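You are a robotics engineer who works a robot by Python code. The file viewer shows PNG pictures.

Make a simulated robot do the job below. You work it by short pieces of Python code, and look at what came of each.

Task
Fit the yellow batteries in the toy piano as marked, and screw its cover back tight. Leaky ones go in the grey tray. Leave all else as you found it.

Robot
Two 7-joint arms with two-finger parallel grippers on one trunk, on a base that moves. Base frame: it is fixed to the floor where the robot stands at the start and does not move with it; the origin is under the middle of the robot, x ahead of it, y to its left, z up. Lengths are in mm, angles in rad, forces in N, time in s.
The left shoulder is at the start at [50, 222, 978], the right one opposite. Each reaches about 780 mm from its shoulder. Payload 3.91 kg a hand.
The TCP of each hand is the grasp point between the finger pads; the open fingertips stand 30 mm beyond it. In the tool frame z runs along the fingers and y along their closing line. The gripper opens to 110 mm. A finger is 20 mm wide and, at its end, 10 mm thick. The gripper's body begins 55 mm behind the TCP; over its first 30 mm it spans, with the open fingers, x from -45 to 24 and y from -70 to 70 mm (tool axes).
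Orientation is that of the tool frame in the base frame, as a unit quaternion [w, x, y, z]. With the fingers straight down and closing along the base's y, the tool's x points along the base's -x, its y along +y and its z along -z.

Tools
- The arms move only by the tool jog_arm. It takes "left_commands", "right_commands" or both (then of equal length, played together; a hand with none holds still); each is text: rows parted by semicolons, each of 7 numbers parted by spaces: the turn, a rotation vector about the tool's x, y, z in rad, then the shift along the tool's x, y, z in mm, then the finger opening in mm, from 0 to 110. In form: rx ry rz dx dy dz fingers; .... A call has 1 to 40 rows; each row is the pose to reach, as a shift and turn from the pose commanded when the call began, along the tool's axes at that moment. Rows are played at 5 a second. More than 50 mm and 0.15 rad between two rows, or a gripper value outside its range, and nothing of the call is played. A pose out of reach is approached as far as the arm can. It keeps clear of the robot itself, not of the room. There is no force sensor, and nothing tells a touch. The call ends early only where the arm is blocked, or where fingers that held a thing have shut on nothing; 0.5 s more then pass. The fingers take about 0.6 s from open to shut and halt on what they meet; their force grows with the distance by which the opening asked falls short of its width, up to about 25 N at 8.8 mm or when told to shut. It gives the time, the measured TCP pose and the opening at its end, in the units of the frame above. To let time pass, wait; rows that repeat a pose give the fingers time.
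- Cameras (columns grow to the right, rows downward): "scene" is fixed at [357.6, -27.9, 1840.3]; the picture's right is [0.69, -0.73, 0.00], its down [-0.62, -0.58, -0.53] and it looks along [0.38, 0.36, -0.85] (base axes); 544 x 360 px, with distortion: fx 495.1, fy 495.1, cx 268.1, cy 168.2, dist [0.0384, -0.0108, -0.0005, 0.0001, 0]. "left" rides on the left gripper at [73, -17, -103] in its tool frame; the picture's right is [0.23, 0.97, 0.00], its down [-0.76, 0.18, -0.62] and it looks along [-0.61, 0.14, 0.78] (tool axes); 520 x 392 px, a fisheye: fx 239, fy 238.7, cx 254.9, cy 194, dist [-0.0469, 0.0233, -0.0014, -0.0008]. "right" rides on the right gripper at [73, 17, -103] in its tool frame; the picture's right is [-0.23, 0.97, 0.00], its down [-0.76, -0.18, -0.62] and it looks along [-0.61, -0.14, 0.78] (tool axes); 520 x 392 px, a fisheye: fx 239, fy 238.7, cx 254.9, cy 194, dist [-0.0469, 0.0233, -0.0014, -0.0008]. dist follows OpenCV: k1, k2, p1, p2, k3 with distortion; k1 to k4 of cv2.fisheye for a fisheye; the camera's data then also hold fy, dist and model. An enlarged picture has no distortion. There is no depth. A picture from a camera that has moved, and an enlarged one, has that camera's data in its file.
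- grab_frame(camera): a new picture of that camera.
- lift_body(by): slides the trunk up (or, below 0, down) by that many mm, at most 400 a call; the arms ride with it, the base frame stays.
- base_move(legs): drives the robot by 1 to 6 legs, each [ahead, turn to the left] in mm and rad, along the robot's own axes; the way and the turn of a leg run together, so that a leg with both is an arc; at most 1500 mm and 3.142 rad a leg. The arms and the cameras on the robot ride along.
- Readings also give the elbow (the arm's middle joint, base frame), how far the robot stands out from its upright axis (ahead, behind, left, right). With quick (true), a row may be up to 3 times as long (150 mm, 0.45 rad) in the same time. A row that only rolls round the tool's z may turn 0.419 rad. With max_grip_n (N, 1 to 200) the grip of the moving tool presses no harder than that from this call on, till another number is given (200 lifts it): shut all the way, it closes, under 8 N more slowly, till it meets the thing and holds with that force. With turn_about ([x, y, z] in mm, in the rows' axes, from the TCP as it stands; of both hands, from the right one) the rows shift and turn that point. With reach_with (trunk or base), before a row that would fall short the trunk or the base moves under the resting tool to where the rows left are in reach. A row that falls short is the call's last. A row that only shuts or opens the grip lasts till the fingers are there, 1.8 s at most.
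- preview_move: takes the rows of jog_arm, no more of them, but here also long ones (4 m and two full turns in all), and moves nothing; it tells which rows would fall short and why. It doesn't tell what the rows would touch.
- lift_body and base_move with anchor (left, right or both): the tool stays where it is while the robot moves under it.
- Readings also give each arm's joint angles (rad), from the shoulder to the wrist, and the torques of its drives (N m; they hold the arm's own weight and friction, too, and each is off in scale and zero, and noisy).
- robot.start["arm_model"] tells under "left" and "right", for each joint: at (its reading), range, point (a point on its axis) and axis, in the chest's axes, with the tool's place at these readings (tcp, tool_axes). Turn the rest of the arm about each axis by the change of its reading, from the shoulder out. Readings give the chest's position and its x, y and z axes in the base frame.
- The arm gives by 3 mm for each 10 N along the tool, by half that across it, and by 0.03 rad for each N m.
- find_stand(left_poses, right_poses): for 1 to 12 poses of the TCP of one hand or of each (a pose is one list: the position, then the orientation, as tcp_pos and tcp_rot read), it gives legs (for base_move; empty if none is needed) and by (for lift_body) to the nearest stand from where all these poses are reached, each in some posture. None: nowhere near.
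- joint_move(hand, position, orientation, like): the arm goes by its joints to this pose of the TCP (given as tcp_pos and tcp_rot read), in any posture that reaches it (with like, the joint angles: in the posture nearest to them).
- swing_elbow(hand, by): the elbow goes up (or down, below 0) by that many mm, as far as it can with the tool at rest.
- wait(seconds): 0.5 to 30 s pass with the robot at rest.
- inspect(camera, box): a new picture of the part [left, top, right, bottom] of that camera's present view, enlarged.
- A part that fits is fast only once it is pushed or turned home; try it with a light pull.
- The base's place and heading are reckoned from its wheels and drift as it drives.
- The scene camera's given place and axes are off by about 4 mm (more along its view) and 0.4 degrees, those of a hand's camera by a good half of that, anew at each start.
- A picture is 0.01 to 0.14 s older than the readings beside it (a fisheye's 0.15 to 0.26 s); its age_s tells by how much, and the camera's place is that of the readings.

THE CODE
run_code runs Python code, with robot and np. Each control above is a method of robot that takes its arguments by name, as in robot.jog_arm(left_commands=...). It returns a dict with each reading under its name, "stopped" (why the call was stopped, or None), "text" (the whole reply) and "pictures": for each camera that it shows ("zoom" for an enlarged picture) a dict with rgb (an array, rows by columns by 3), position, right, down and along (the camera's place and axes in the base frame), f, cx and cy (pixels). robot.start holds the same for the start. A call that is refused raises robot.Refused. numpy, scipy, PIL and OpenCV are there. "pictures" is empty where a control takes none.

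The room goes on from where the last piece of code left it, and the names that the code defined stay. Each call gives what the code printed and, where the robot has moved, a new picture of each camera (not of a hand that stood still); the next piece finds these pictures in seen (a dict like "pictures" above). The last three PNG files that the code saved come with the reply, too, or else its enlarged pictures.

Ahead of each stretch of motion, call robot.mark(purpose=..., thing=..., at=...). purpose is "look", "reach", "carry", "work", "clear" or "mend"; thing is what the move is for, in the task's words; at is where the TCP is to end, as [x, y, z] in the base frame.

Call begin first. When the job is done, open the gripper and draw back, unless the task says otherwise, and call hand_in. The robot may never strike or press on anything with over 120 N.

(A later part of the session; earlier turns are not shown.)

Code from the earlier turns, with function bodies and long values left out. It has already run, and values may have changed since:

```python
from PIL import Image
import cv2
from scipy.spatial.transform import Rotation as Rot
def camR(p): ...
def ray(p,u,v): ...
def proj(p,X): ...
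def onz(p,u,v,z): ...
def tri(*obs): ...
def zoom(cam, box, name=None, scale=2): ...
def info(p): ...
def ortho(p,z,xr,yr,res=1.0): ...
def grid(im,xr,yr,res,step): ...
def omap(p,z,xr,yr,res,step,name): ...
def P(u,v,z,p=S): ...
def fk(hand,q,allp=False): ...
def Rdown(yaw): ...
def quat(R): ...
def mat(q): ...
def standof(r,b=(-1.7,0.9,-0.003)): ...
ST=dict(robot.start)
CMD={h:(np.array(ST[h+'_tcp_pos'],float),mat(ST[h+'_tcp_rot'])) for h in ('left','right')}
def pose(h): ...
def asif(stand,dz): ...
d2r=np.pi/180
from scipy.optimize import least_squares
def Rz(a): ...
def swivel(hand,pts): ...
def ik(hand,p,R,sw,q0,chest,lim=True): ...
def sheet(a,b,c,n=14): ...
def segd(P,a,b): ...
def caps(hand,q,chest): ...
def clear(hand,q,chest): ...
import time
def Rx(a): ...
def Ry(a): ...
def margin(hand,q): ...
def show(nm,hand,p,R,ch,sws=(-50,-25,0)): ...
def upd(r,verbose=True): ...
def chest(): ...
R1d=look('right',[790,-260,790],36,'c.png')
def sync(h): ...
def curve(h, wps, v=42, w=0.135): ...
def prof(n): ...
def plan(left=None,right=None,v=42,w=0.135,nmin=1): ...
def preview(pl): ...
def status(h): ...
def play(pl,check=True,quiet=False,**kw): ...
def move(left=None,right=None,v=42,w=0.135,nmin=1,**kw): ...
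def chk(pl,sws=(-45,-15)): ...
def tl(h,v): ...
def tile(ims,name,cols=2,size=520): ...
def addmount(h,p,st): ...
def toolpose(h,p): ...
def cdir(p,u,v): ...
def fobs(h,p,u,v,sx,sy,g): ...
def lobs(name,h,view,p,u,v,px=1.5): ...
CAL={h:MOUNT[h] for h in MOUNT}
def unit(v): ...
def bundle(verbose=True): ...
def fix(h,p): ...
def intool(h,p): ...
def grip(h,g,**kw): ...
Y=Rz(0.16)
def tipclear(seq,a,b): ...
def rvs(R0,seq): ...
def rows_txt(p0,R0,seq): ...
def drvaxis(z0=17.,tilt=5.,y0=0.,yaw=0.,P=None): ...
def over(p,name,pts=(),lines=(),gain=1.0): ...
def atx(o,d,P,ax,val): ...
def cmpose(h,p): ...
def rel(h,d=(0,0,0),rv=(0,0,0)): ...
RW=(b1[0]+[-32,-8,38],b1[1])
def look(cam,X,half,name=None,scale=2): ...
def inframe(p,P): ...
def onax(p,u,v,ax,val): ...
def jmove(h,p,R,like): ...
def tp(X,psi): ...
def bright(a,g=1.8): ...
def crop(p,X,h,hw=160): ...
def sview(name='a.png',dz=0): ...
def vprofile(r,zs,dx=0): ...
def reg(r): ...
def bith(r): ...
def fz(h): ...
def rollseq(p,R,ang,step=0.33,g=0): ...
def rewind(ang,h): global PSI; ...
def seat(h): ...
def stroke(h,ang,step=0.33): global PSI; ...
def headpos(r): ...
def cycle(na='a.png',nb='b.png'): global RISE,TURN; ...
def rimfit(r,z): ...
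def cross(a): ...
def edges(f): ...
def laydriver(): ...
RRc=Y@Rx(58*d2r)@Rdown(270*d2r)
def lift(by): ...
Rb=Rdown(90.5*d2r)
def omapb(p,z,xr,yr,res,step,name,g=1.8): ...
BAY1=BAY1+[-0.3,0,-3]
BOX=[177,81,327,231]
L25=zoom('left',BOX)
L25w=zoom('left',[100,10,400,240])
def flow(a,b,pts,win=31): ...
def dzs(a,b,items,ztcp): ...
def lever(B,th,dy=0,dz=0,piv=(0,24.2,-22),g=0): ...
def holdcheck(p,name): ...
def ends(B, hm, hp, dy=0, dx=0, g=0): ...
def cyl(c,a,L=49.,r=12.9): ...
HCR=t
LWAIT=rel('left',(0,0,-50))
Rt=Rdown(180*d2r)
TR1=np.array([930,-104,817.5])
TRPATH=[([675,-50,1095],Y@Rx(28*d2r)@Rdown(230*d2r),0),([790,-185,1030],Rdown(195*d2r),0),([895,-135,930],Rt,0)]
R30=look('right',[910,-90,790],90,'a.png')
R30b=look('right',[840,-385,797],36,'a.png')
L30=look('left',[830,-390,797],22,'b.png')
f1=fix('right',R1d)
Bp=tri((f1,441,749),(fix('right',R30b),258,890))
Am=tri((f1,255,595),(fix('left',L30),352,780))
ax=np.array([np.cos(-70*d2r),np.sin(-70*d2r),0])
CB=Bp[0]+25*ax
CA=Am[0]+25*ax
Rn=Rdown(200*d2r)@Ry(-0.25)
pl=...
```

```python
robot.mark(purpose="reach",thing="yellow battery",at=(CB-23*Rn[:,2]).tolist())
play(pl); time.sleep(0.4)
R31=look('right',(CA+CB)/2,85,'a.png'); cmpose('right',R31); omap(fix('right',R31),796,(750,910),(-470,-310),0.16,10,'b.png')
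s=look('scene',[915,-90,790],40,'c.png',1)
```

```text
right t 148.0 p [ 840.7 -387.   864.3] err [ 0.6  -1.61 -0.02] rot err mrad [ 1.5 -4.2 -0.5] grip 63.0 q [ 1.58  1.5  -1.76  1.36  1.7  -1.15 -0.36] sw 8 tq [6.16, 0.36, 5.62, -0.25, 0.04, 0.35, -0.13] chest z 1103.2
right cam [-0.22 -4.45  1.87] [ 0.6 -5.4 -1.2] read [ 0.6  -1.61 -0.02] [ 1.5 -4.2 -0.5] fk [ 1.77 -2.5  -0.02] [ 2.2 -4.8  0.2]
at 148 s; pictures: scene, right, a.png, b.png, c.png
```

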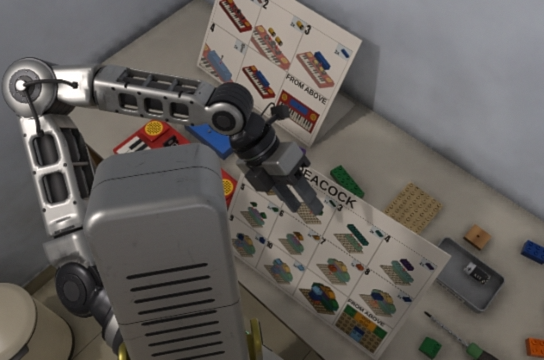

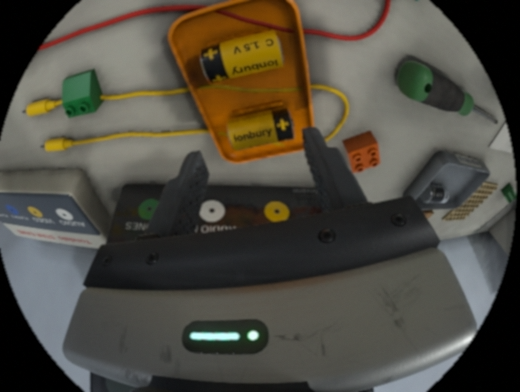

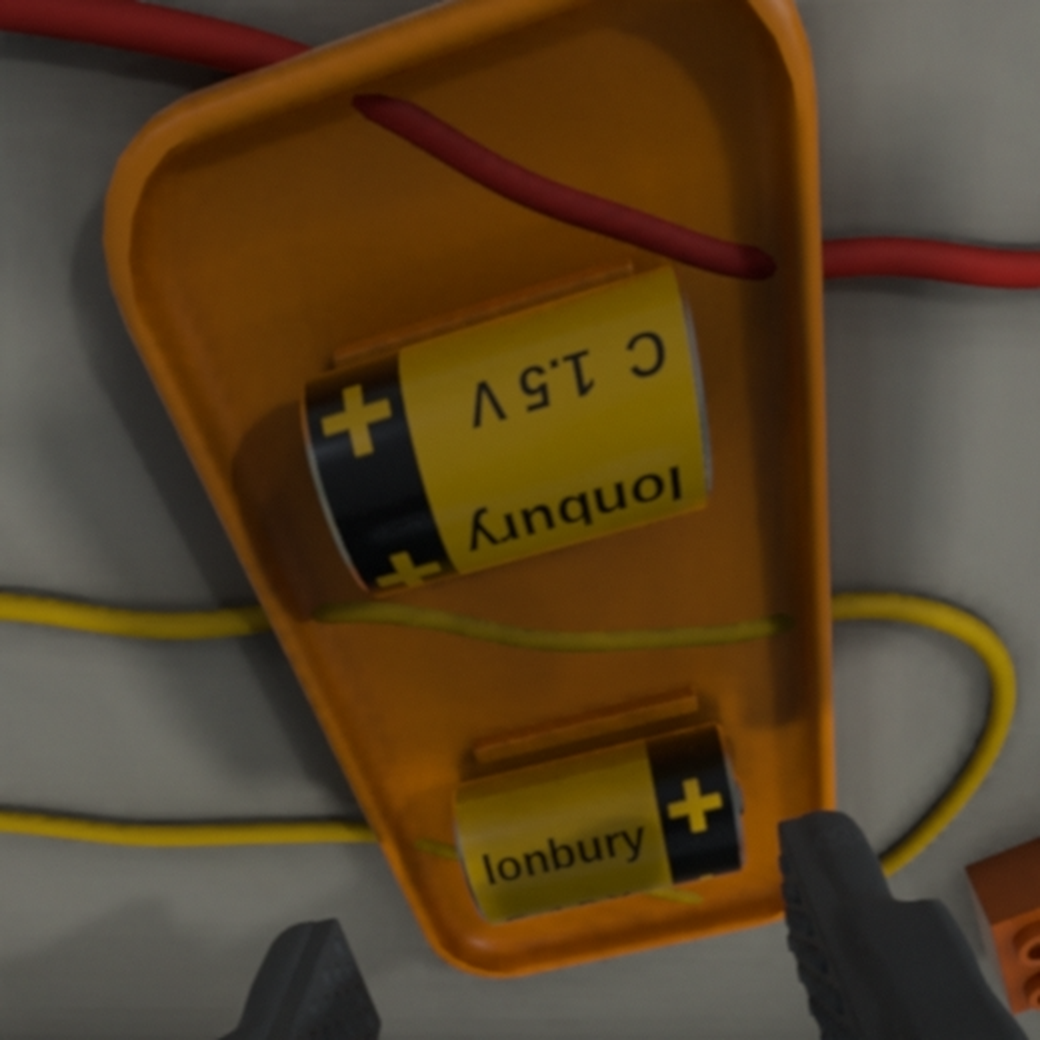

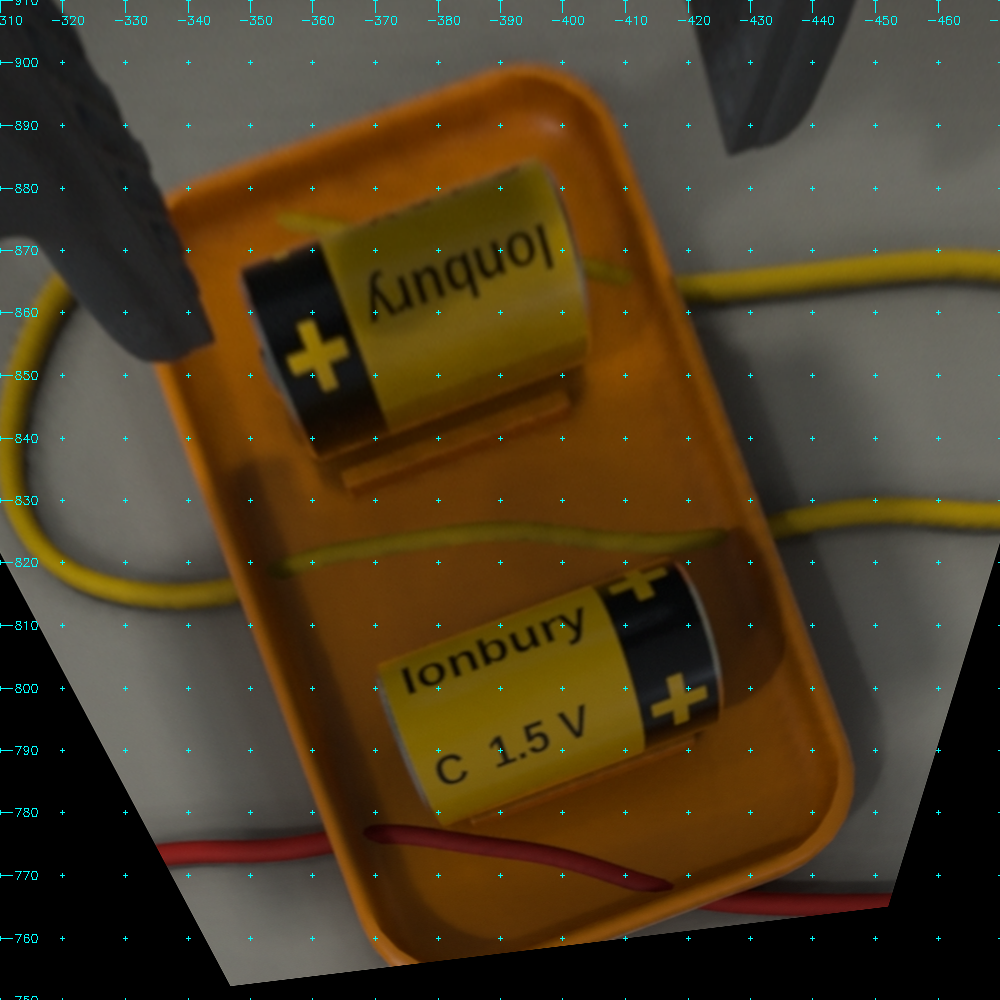

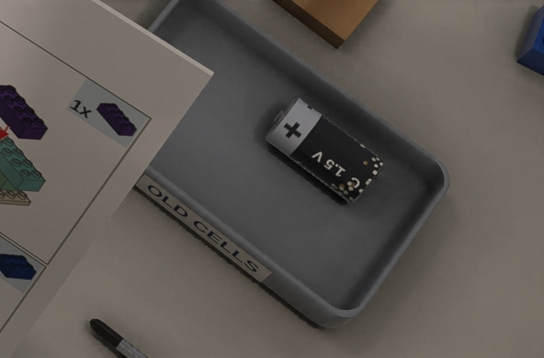

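```python
P31=toolpose('right',R31); f31=fix('right',R31)
cb=P31[1].T@(np.array([859.2,-376.3,796])-P31[0]); print(cb)
R31b=look('right',CB,55); T=intool('right',R31b); over(T,'a.png',lines=cyl(cb+[0,-0.8,0],[0,1,0],L=48.3,r=12.75),gain=1.5)
Fr=(np.array([859.2,-376.3,0]),Rz(20.7*d2r))
omapb(inframe(f31,Fr),790,(-110,45),(-55,55),0.16,10,'b.png',1.4)
def side(p,yv,xr,zr,res,name):
    q=inframe(p,(Fr[0]+Fr[1]@[0,yv,0],Fr[1]@np.array([[0,1,0],[0,0,1],[1,0,0.]]))); omapb(q,0,zr,xr,res,5,name,1.4)
side(fix('right',R30b),41,(-70,40),(770,820),0.11,'c.png')
```

```text
[-4.31  6.24 73.66]
at 148 s; pictures: a.png, b.png, c.png
```

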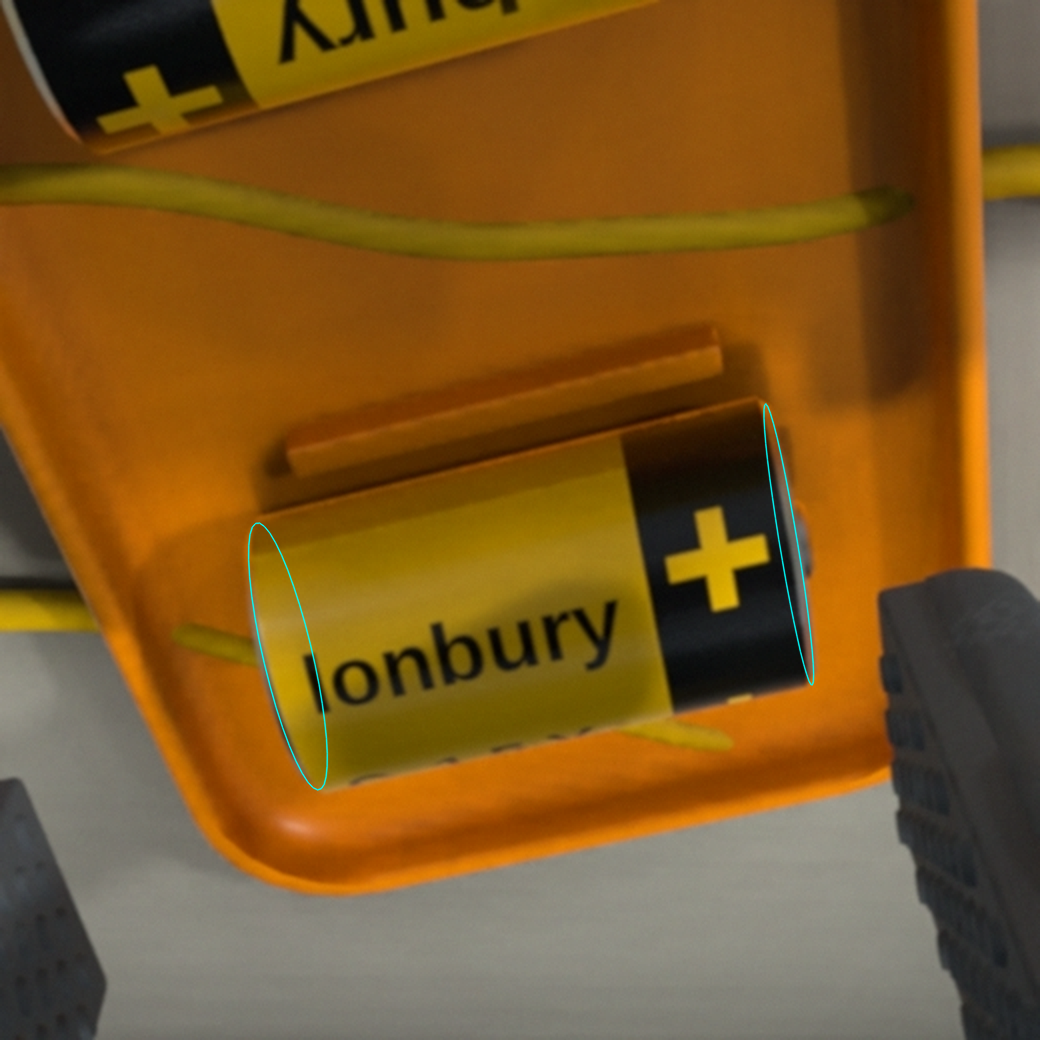

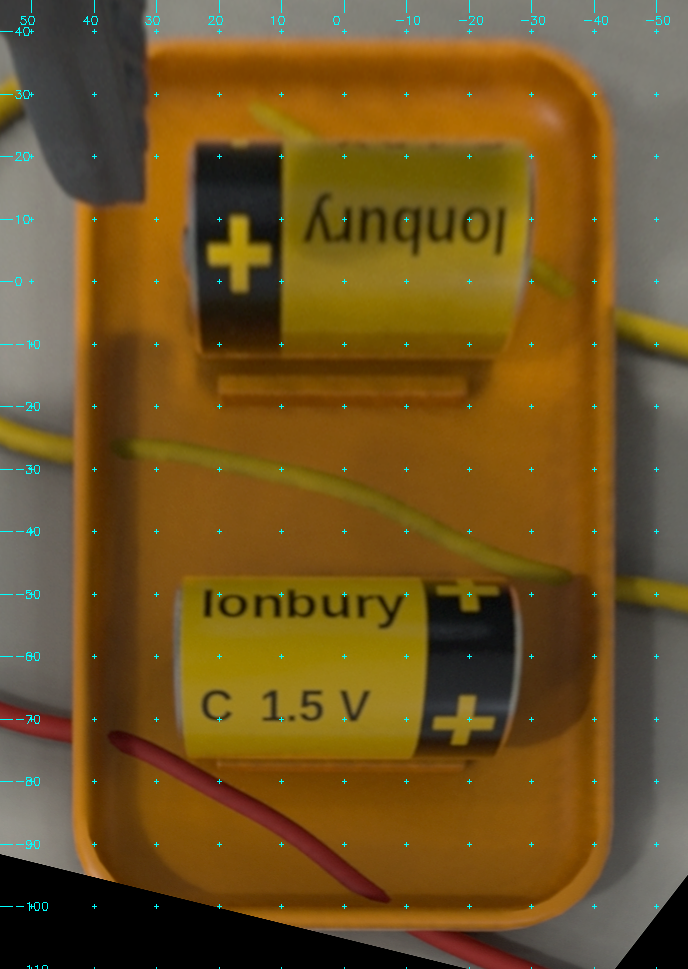

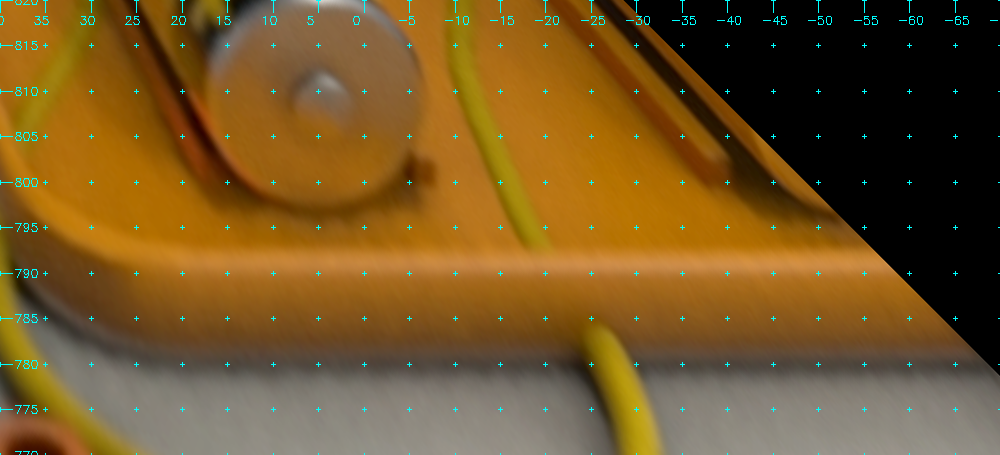

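```python
t1=rel('right',(-4,6.2,22),(0,0,-0.012)); t=rel('right',(-4,6.2,50.5),(0,0,-0.012)); PB=t
robot.mark(purpose="reach",thing="yellow battery",at=t[0].tolist())
move(right=[(*t1,57),(*t,57)],v=14); time.sleep(0.4); print(fz('right'))
r=look('right',tl('right',[0,0,22]),75); over(intool('right',r),'b.png',lines=cyl([0,-0.8,23],[0,1,0],L=48.3,r=12.75),gain=1.4); cmpose('right',r)
```

```text
right t 149.4 p [ 854.2 -374.5  814.8] err [ 0.83 -0.53 -1.58] rot err mrad [ 2.4  0.2 -2. ] grip 56.9 q [ 1.46  1.42 -1.8   1.3   1.74 -1.   -0.37] sw 15 tq [7.43, 1.27, 5.67, -0.55, 0.03, 0.3, -0.02] chest z 1103.2
18.8
right cam [-1.37 -0.69  0.46] [ 6.1 -1.2 -4.9] read [ 0.83 -0.53 -1.58] [ 2.4  0.2 -2. ] fk [ 0.4  -0.45 -0.62] [ 3.8 -0.4 -0.4]
at 149 s; pictures: scene, right, b.png
```

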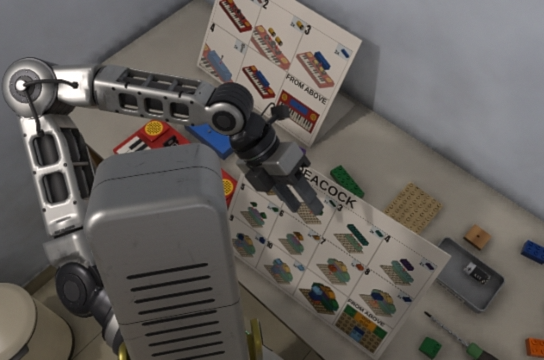

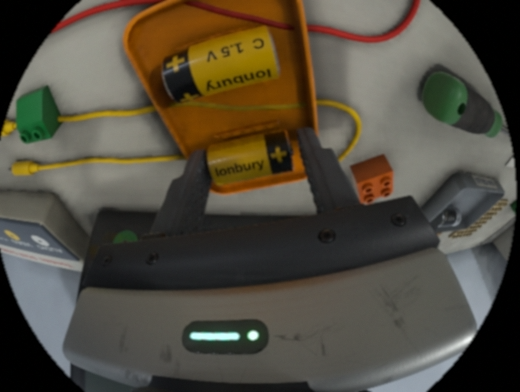

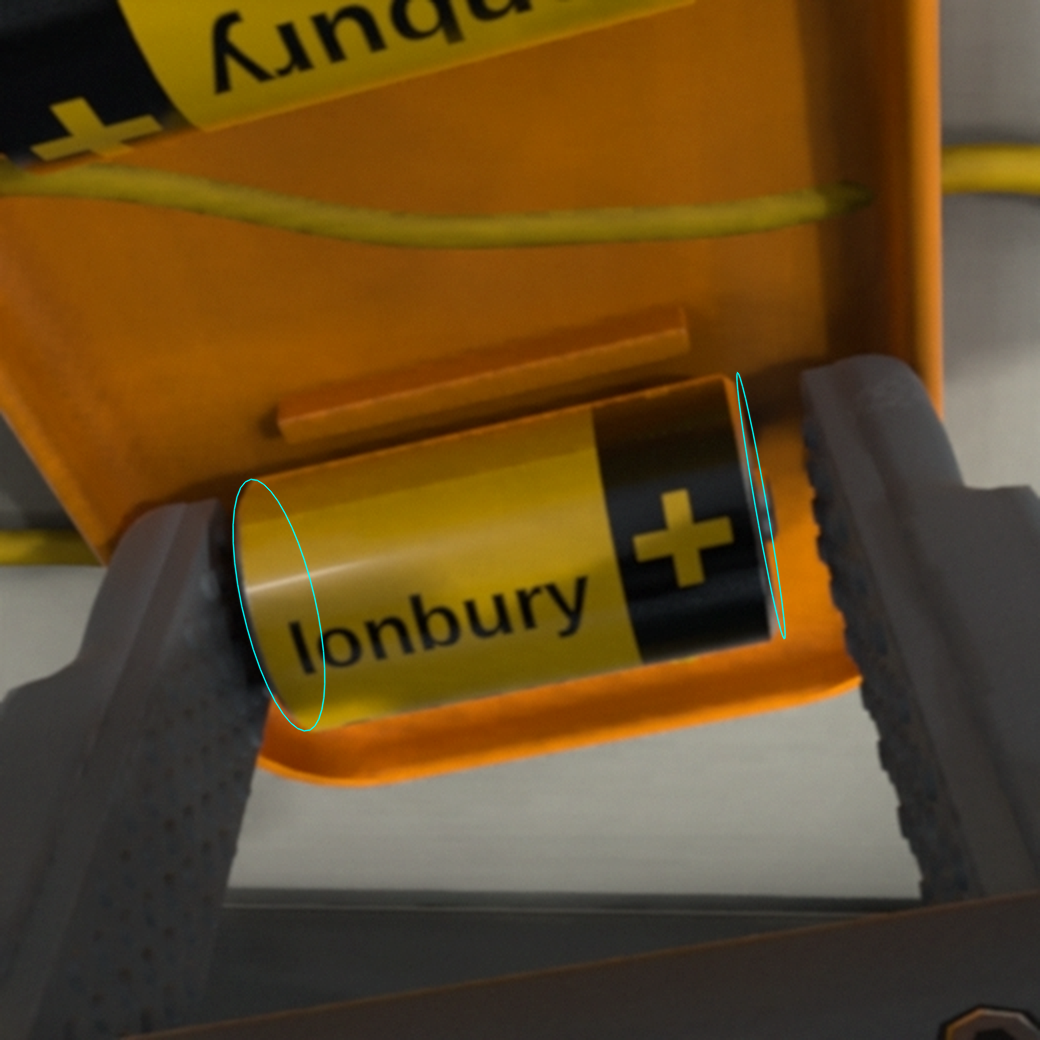

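```python
robot.mark(purpose="reach",thing="yellow battery",at=CMD['right'][0].tolist())
grip('right',0); assert 46<ST['right_grip_width']<52
def tohand():
    p,R=CMD['right']
    return plan(right=[(p+[-8,-2,45],R,0),([750,-290,980],Rdown(210*d2r)@Ry(-0.1),0),([680,-70,1095],Y@Rx(30*d2r)@Rdown(240*d2r),0),(*HCR,0)])
pl=tohand(); chk(pl,(5,))
robot.mark(purpose="carry",thing="yellow battery",at=HCR[0].tolist())
play(pl); time.sleep(0.4)
r=look('right',tl('right',[0,0,22]),75); over(intool('right',r),'b.png',lines=cyl([0,-0.8,23],[0,1,0],L=48.3,r=12.75),gain=1.4); cmpose('right',r)
PR=toolpose('right',r); cw=PR[0]+PR[1]@[0,-0.8,23]
l=look('left',cw,60); PL=toolpose('left',l); cmpose('left',l); cl_=PL[1].T@(cw-PL[0]); al_=PL[1].T@PR[1][:,1]; print(cl_,al_*100)
over(intool('left',l),'a.png',lines=cyl(cl_,al_,L=48.3,r=12.75),gain=1.6)
```

```text
right t 150.4 p [ 854.1 -374.5  815.1] err [ 0.73 -0.53 -1.28] rot err mrad [ 4.5 -1.4  0.2] grip 49.2 q [ 1.46  1.42 -1.8   1.3   1.74 -1.   -0.36] sw 15 tq [7.29, 1.48, 5.55, -0.37, 0.13, 0.22, -0.09] chest z 1103.2
right rows 20 sw 5 clear (33, 'body', 'tv', 0) margin (0.0, 1, 18)
every row is in reach
right t 154.9 p [ 672.4  130.7 1086.9] err [-0.63 -0.51  2.06] rot err mrad [ 2.7 -1.4 -2.3] grip 49.2 q [ 1.71  0.97 -1.4   2.23  2.15 -0.78 -0.41] sw -4 tq [8.42, -0.79, 5.65, -1.47, 0.3, 0.78, -0.12] chest z 1102.7
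right cam [-1.13 -2.28  1.19] [ 1.6 -0.1 -6.3] read [-0.63 -0.51  2.06] [ 2.7 -1.4 -2.3] fk [ 0.14 -1.26  1.01] [ 1.4 -0.8 -3.9]
left cam [ 0.25 -1.19 -2.46] [ 1.2 -4.5 -0.6] read [-0.42  0.34 -2.81] [ 2.9 -3.5 -2. ] fk [ 0.01 -0.61 -3.72] [ 3.3 -3.6 -1.5]
[-0.82  1.19 71.26] [-100.     -0.14   -0.7 ]
at 155 s; pictures: scene, right, b.png, a.png
```

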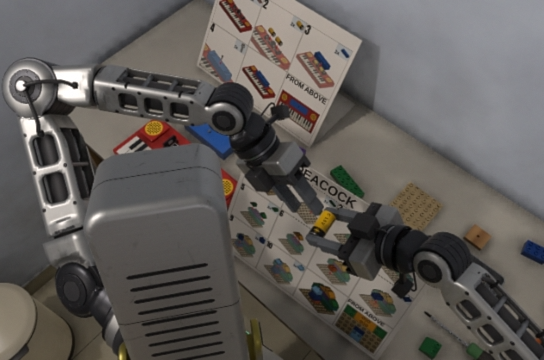

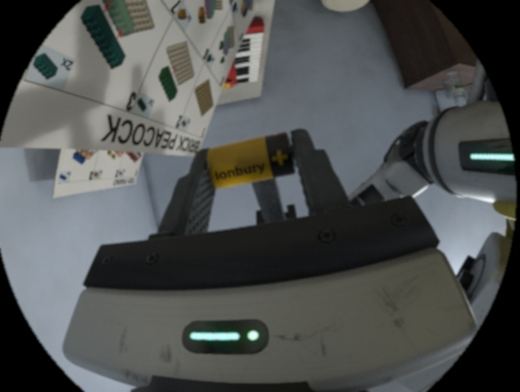

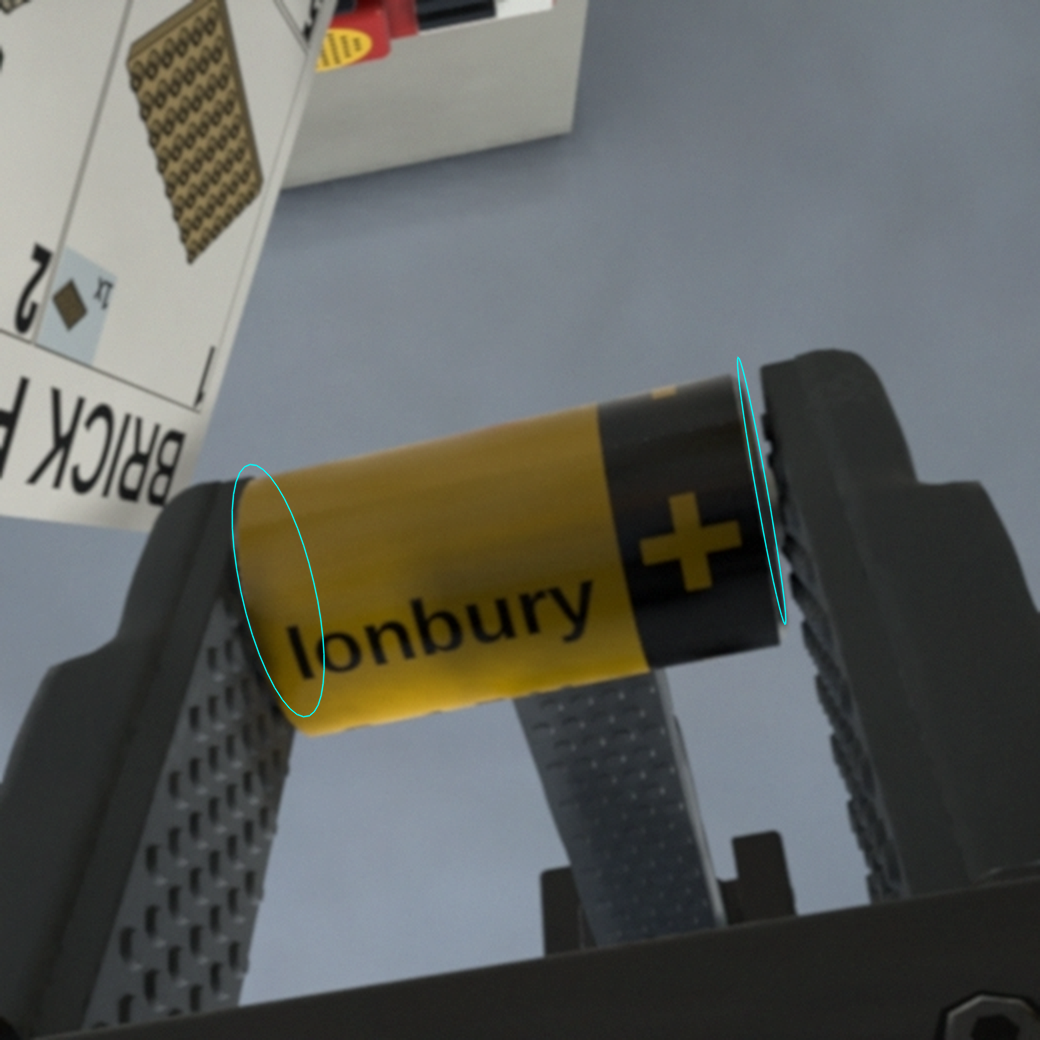

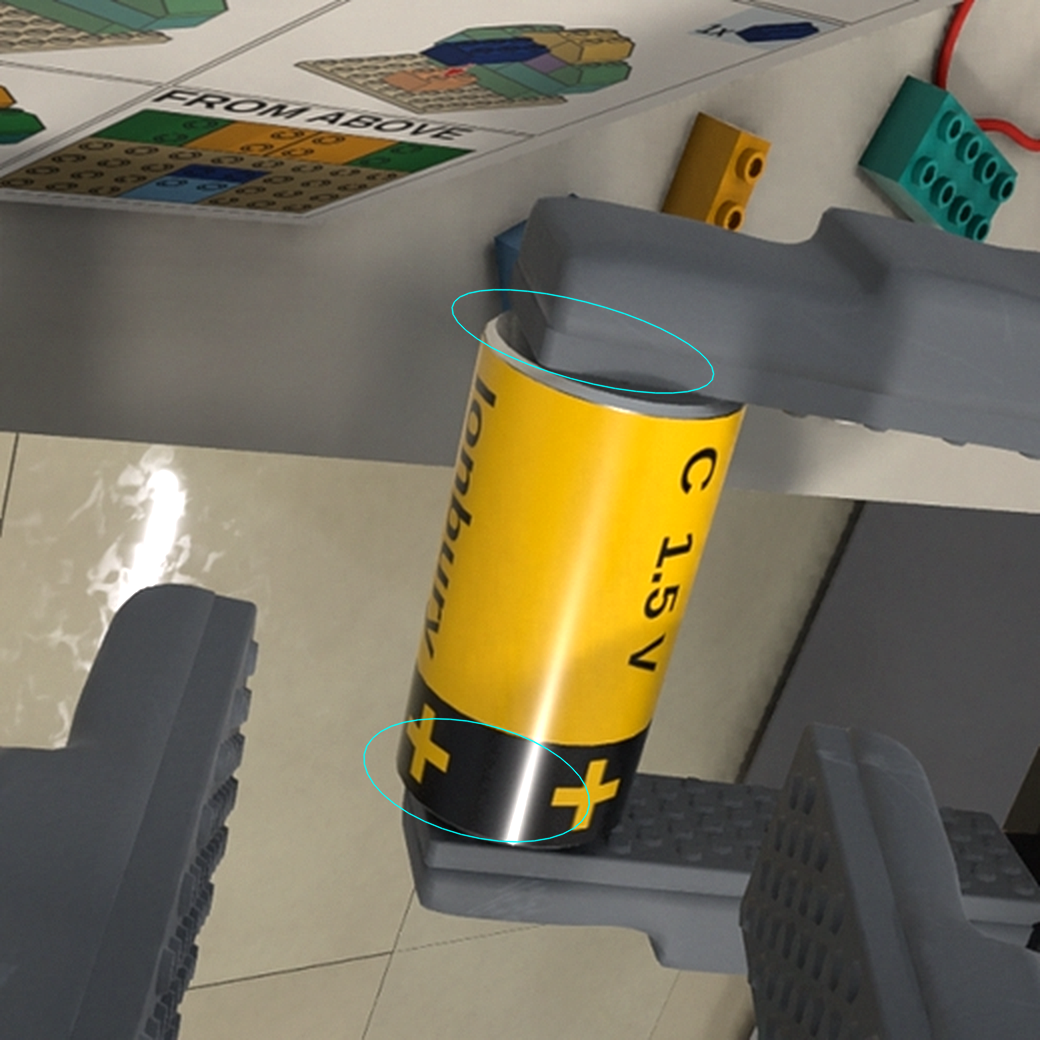

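```python
t=rel('left',(-1.6,4.9,48.7),(0,-0.004,0))
robot.mark(purpose="reach",thing="yellow battery",at=t[0].tolist())
move(left=[(*t,38)],v=22); time.sleep(0.4)
l=zoom('left',BOX); over(intool('left',l),'a.png',lines=cyl([-0.2,0,22],[1,0,0],L=47.5,r=12.6),gain=1.6); cmpose('left',l)
r=look('right',tl('right',[0,0,22]),75); PL=toolpose('left',l); over(fix('right',r),'b.png',lines=cyl(PL[0]+PL[1]@[-0.2,0,22],PL[1][:,0],L=47.5,r=12.6),gain=1.4)
```

```text
left t 156.3 p [ 666.4  161.  1092.6] err [-0.12 -0.54 -2.99] rot err mrad [ 1.  -0.3  0.3] grip 37.0 q [-0.81  2.45  1.21  2.11  2.43 -0.74 -2.01] sw 24 tq [9.04, 0.21, 4.87, -2.42, 0.23, 0.58, 0.02] chest z 1102.7
left cam [-0.01 -0.02 -2.91] [-1.3 -3.1  1.3] read [-0.12 -0.54 -2.99] [ 1.  -0.3  0.3] fk [ 0.36 -0.84 -3.24] [ 0.8 -2.4  1. ]
at 156 s; pictures: scene, left, a.png, b.png
```

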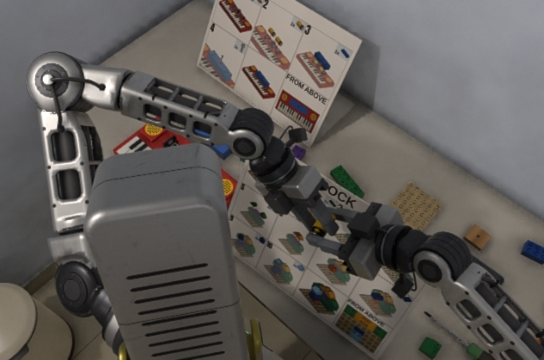

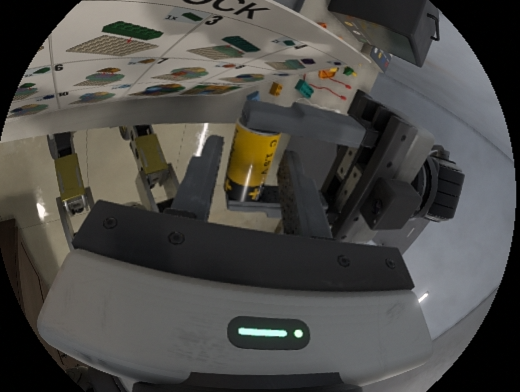

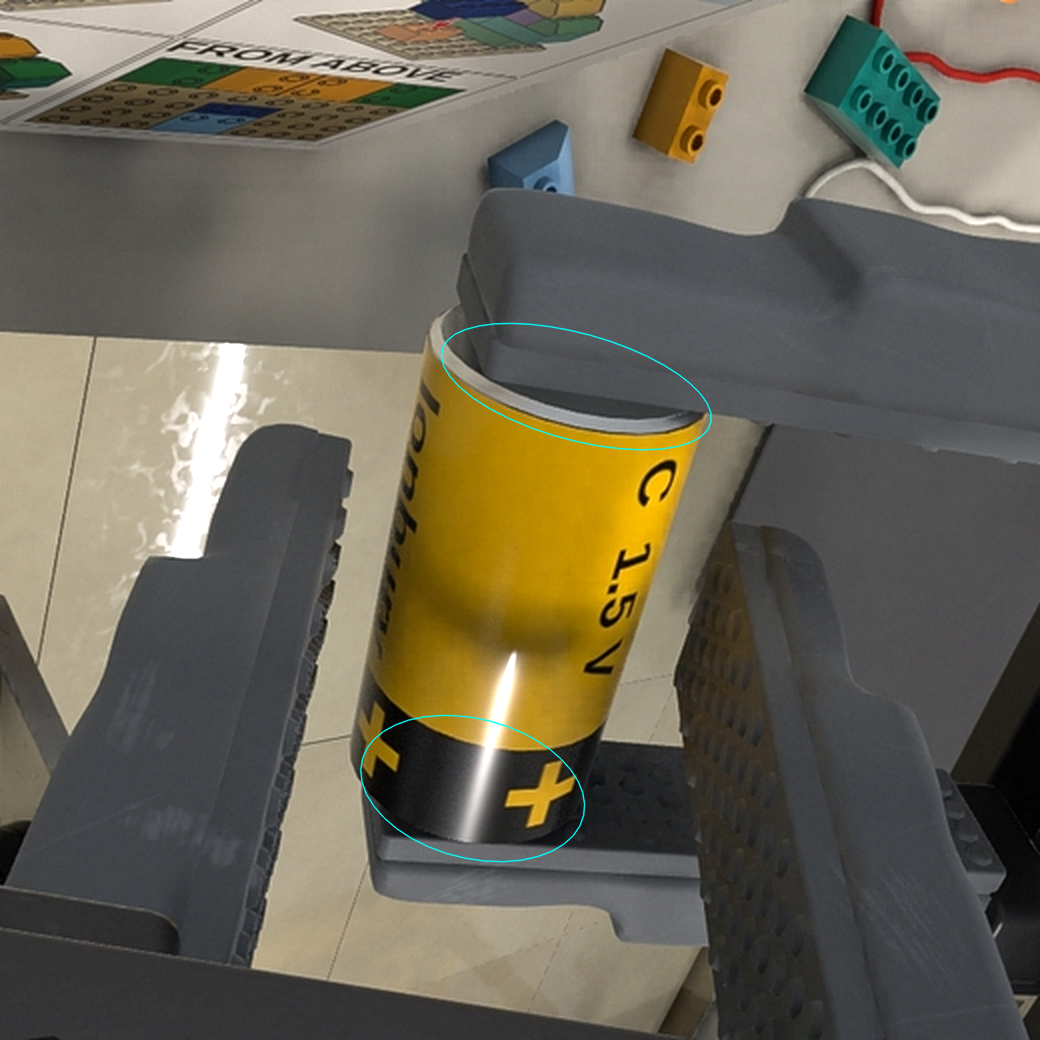

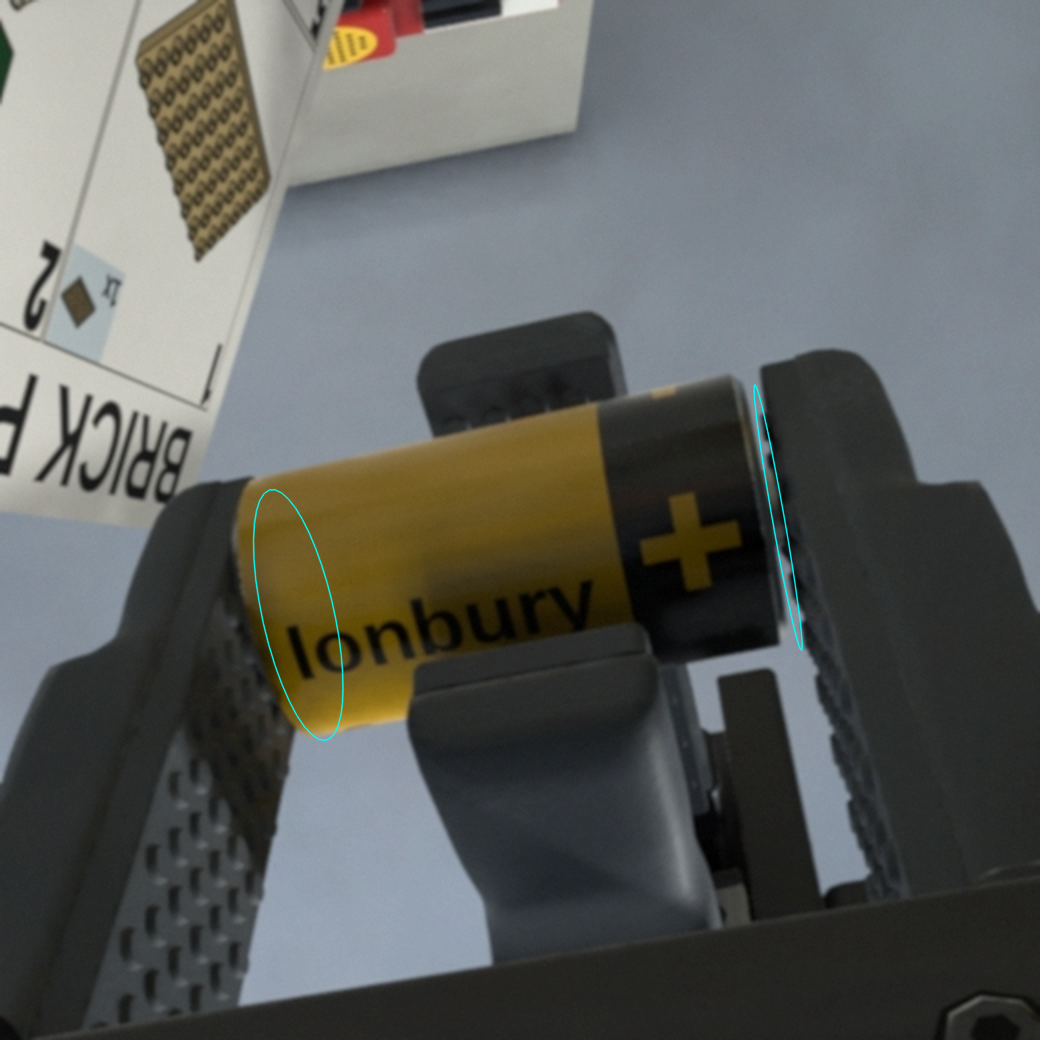

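```python
t=rel('left',(1.7,-1.0,0.6))
robot.mark(purpose="reach",thing="yellow battery",at=t[0].tolist())
play({'left':[(*t,35),(*t,31),(*t,0)]}); assert 22<ST['left_grip_width']<27
robot.mark(purpose="clear",thing="yellow battery",at=RW[0].tolist())
grip('right',66,quiet=True)
RW2=(np.array([640,80,1150.]),RRc)
move(right=[(*rel('right',(0,0,-35)),68),(*RW2,68)],v=30)
BAY1n=np.array([693.3,603.3,844.5])
robot.mark(purpose="carry",thing="yellow battery",at=BAY1n.tolist())
def tobay(B,h=42): return plan(left=[([650,260,1110],Y@Rx(-35*d2r)@Rdown(10*d2r),0),([635,450,1020],Y@Rx(-10*d2r)@Rdown(50*d2r),0),(B+[-14,-30,h+40],Rdown(85*d2r),0),(B+[0,0,h],Rb,0)])
play(tobay(BAY1n,36)); time.sleep(0.5)
L32=zoom('left',BOX); cmpose('left',L32); q=intool('left',L32); q['rgb']=bright(q['rgb'],1.8); over(q,'a.png',lines=cyl([-0.2,0,22],[1,0,0],L=47.5,r=12.6))
L32w=zoom('left',[100,10,400,240],'b.png'); R32=look('right',[693,600,835],20,'c.png'); print(fz('left'))
```

```text
left t 157.3 p [ 668.6  162.2 1091.6] err [ 0.46  0.05 -2.87] rot err mrad [ 1.  -0.3  0.3] grip 24.3 q [-0.82  2.45  1.21  2.11  2.43 -0.74 -2.02] sw 24 tq [8.8, 0.59, 4.85, -2.59, 0.21, 0.6, 0.05] chest z 1102.7
right t 159.5 p [ 637.9   79.7 1150.7] err [-2.1 -0.3  0.7] rot err mrad [ 0.8 -2.1 -4.2] grip 66.3 q [ 1.81  1.13 -1.21  2.28  2.37 -0.96 -0.36] sw -10 tq [6.98, -0.77, 4.43, -2.44, 0.37, 0.88, -0.14] chest z 1102.7
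left t 163.1 p [692.3 601.  880.1] err [-1.  -2.3 -0.4] rot err mrad [ 2.8  0.  -3.1] grip 24.3 q [-0.88  1.99  0.54  1.63  1.83 -1.19 -1.43] sw 26 tq [8.65, 7.01, 5.77, -1.25, 0.11, 0.09, 0.01] chest z 1102.7
left cam [-0.53 -1.57  1.43] [ 2.   1.6 -1.4] read [-1.  -2.3 -0.4] [ 2.8  0.  -3.1] fk [-0.15 -1.4  -0.99] [ 3.5  0.6 -2.2]
24.4
at 163 s; pictures: scene, right, left, a.png, b.png, c.png
```

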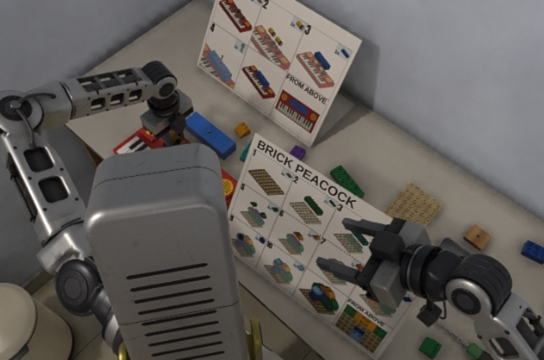

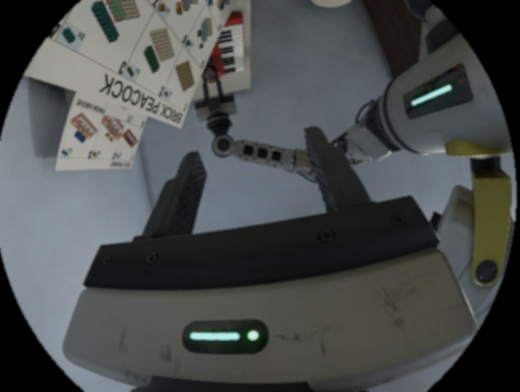

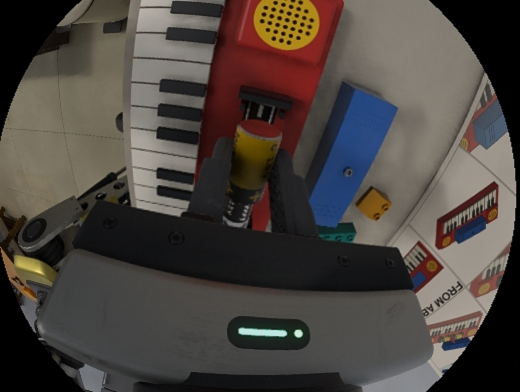

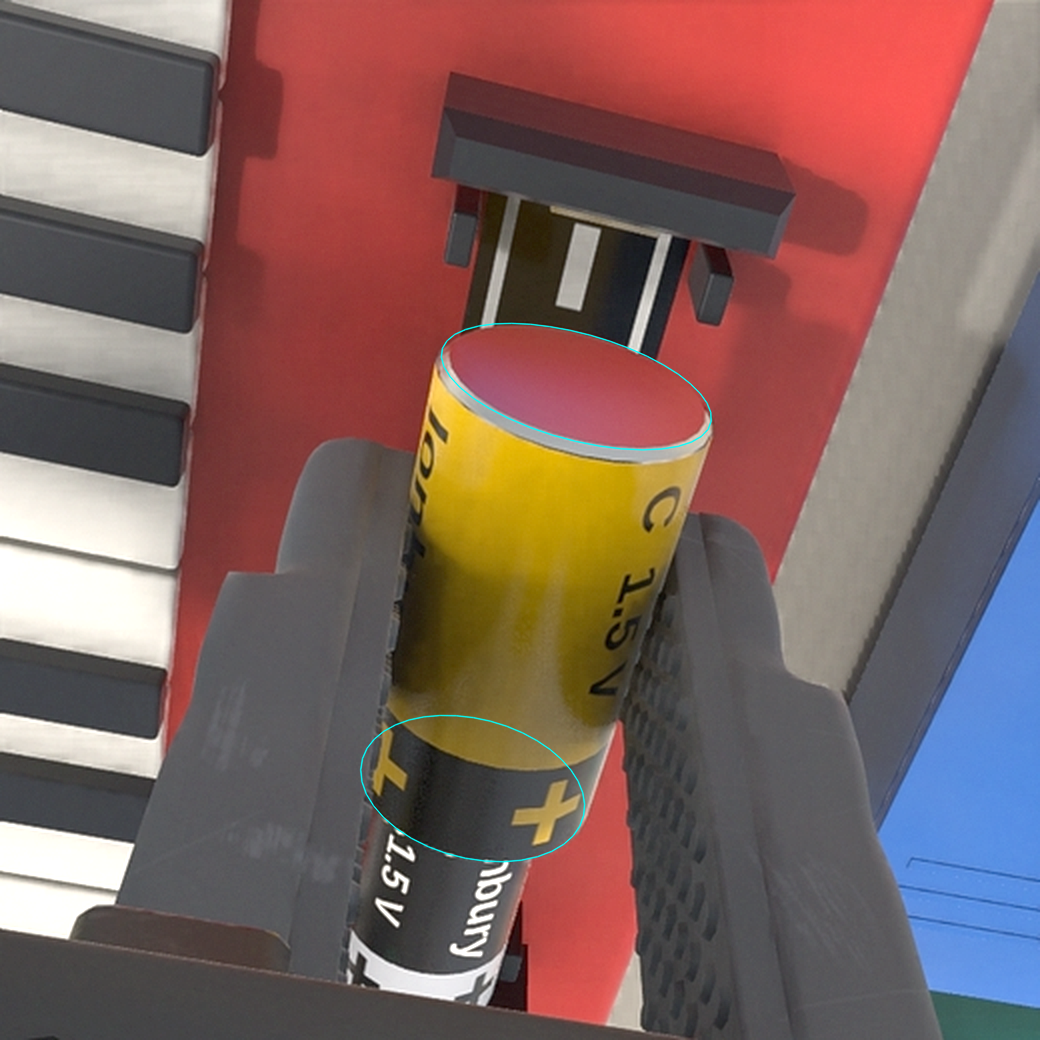

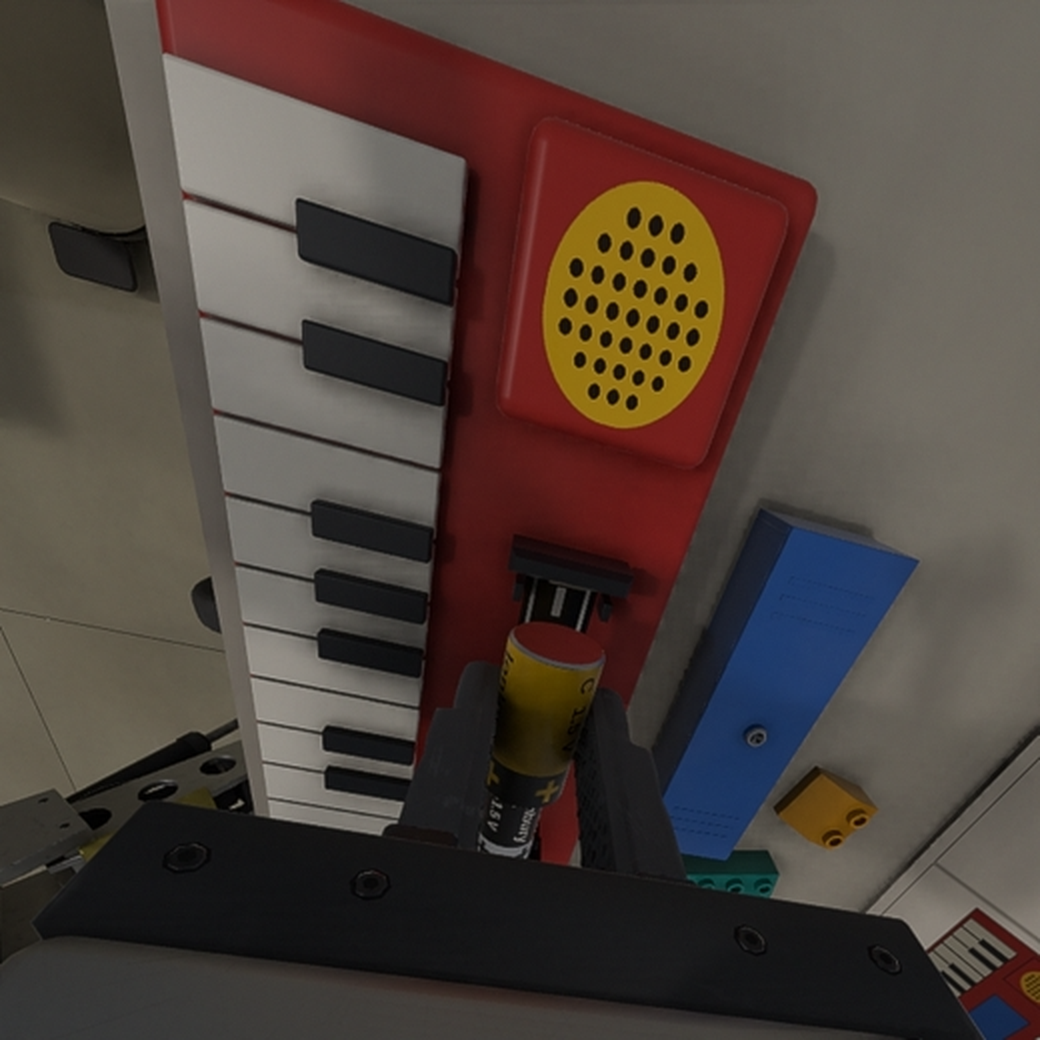

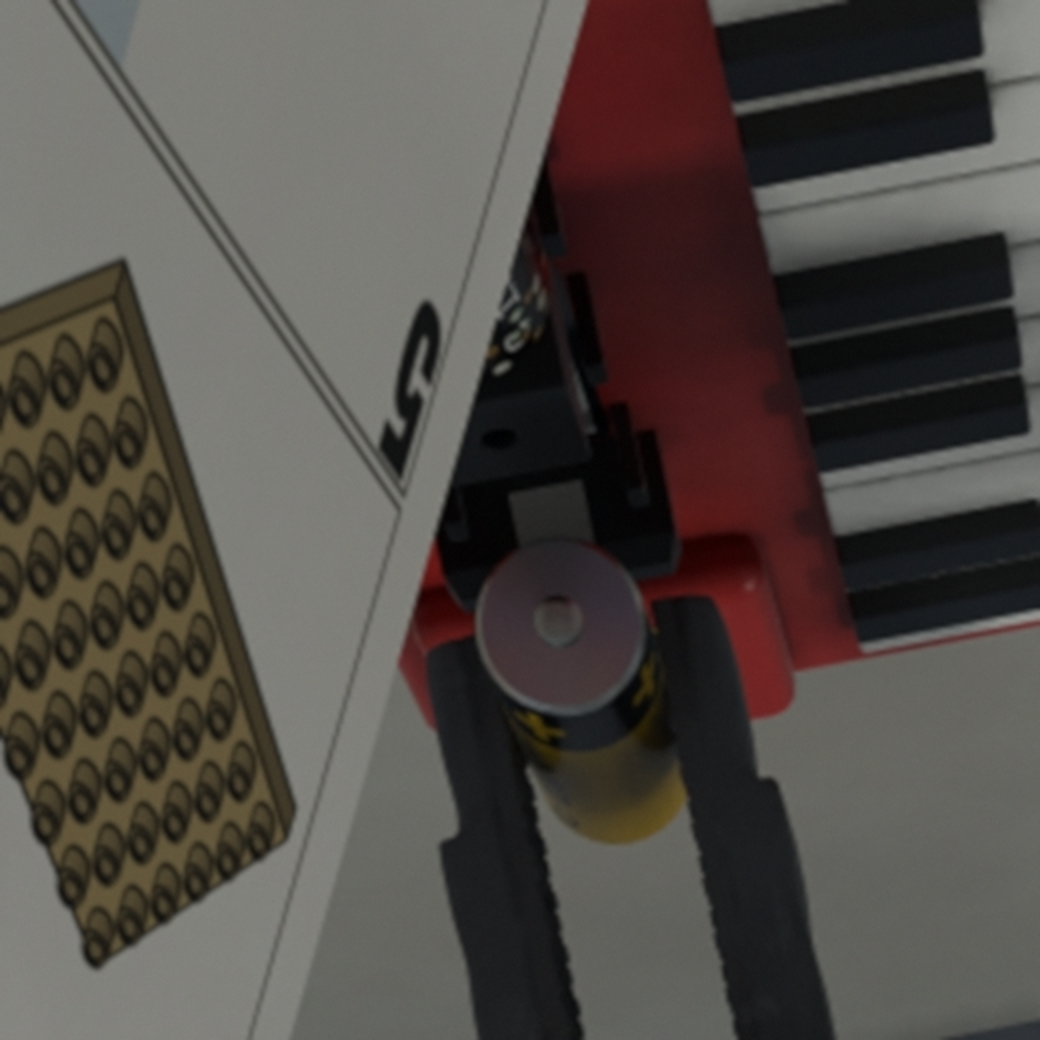

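```python
def gray(p): return cv2.cvtColor(bright(p['rgb'],1.5),cv2.COLOR_RGB2GRAY).astype(np.float32)
def patch(p,X,hw,res=0.1):
    q=dict(p); im=ortho(q,X[2],(X[0]-hw,X[0]+hw),(X[1]-hw,X[1]+hw),res).astype(np.float32)
    im=np.log(im+12); return cv2.GaussianBlur(im,(0,0),2)-cv2.GaussianBlur(im,(0,0),9)
def inside(p,X,hw):
    uv=proj(p,[X+[a*hw,b*hw,0] for a in (-1,1) for b in (-1,1)]); return (uv>2).all() and (uv<p['rgb'].shape[0]-2).all()
def atpose(p,P,h='left'):
    q=dict(p); q['position']=P[0]+P[1]@CAL[h][0]; q['right'],q['down'],q['along']=(P[1]@CAL[h][1]).T; return q
FEAT=[]
def addfeat(p,P,items):
    q=atpose(p,P)
    for nm,uv,z in items: X=onz(q,*uv,z); FEAT.append((nm,X,patch(q,X,4.0)))
def locate(pics,P0,names=None,verbose=True,sr=5.):
    # pose of the left tool in the piano's reference frame
    obs=[]
    for nm,X,t in FEAT:
        if names and not any(nm.startswith(n) for n in names): continue
        for p in pics:
            q=atpose(p,P0)
            if inside(q,X,6):
                s=patch(q,X,4+sr); m=cv2.matchTemplate(s,t,cv2.TM_CCOEFF_NORMED); i,j=np.unravel_index(m.argmax(),m.shape)
                if m.max()>0.62:
                    Xc=X+[sr-0.1*i,sr-0.1*j,0]; obs.append((nm,X,camR(q)@unit(Xc-q['position']),m.max()))
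                break
    def P(x): return P0[0]+x[:3],Rot.from_rotvec(x[3:]*1e-3).as_matrix()@P0[1]
    def res(x):
        t,R=P(x); c=t+R@CAL['left'][0]; out=[]
        for nm,X,d,s in obs: d=R@CAL['left'][1]@d; out.append((c+d*(X[2]-c[2])/d[2]-X)[:2]/0.15)
        return np.r_[np.ravel(out),x[2]/1.5,x[3:5]/2.5]
    r=least_squares(res,np.zeros(6),loss='soft_l1'); r=least_squares(res,r.x,loss='cauchy',f_scale=2); e=np.linalg.norm(r.fun[:-3].reshape(-1,2),axis=1)*0.15
    if verbose: print(' '.join('%s:%.2f/%.2f'%(o[0],o[3],k) for o,k in zip(obs,e)))
    print('located',P(r.x)[0],'corr',r.x); return P(r.x)
P25=(BAY1+[0.4,0.2,0],Rot.from_rotvec([-2.4e-3,0.8e-3,-0.4e-3]).as_matrix()@Rb)
Image.fromarray(bright(L25['rgb'],1.8)).save('a.png'); Image.fromarray(bright(L25w['rgb'],1.4)).save('b.png')
```

```text
at 163 s; pictures: a.png, b.png
```

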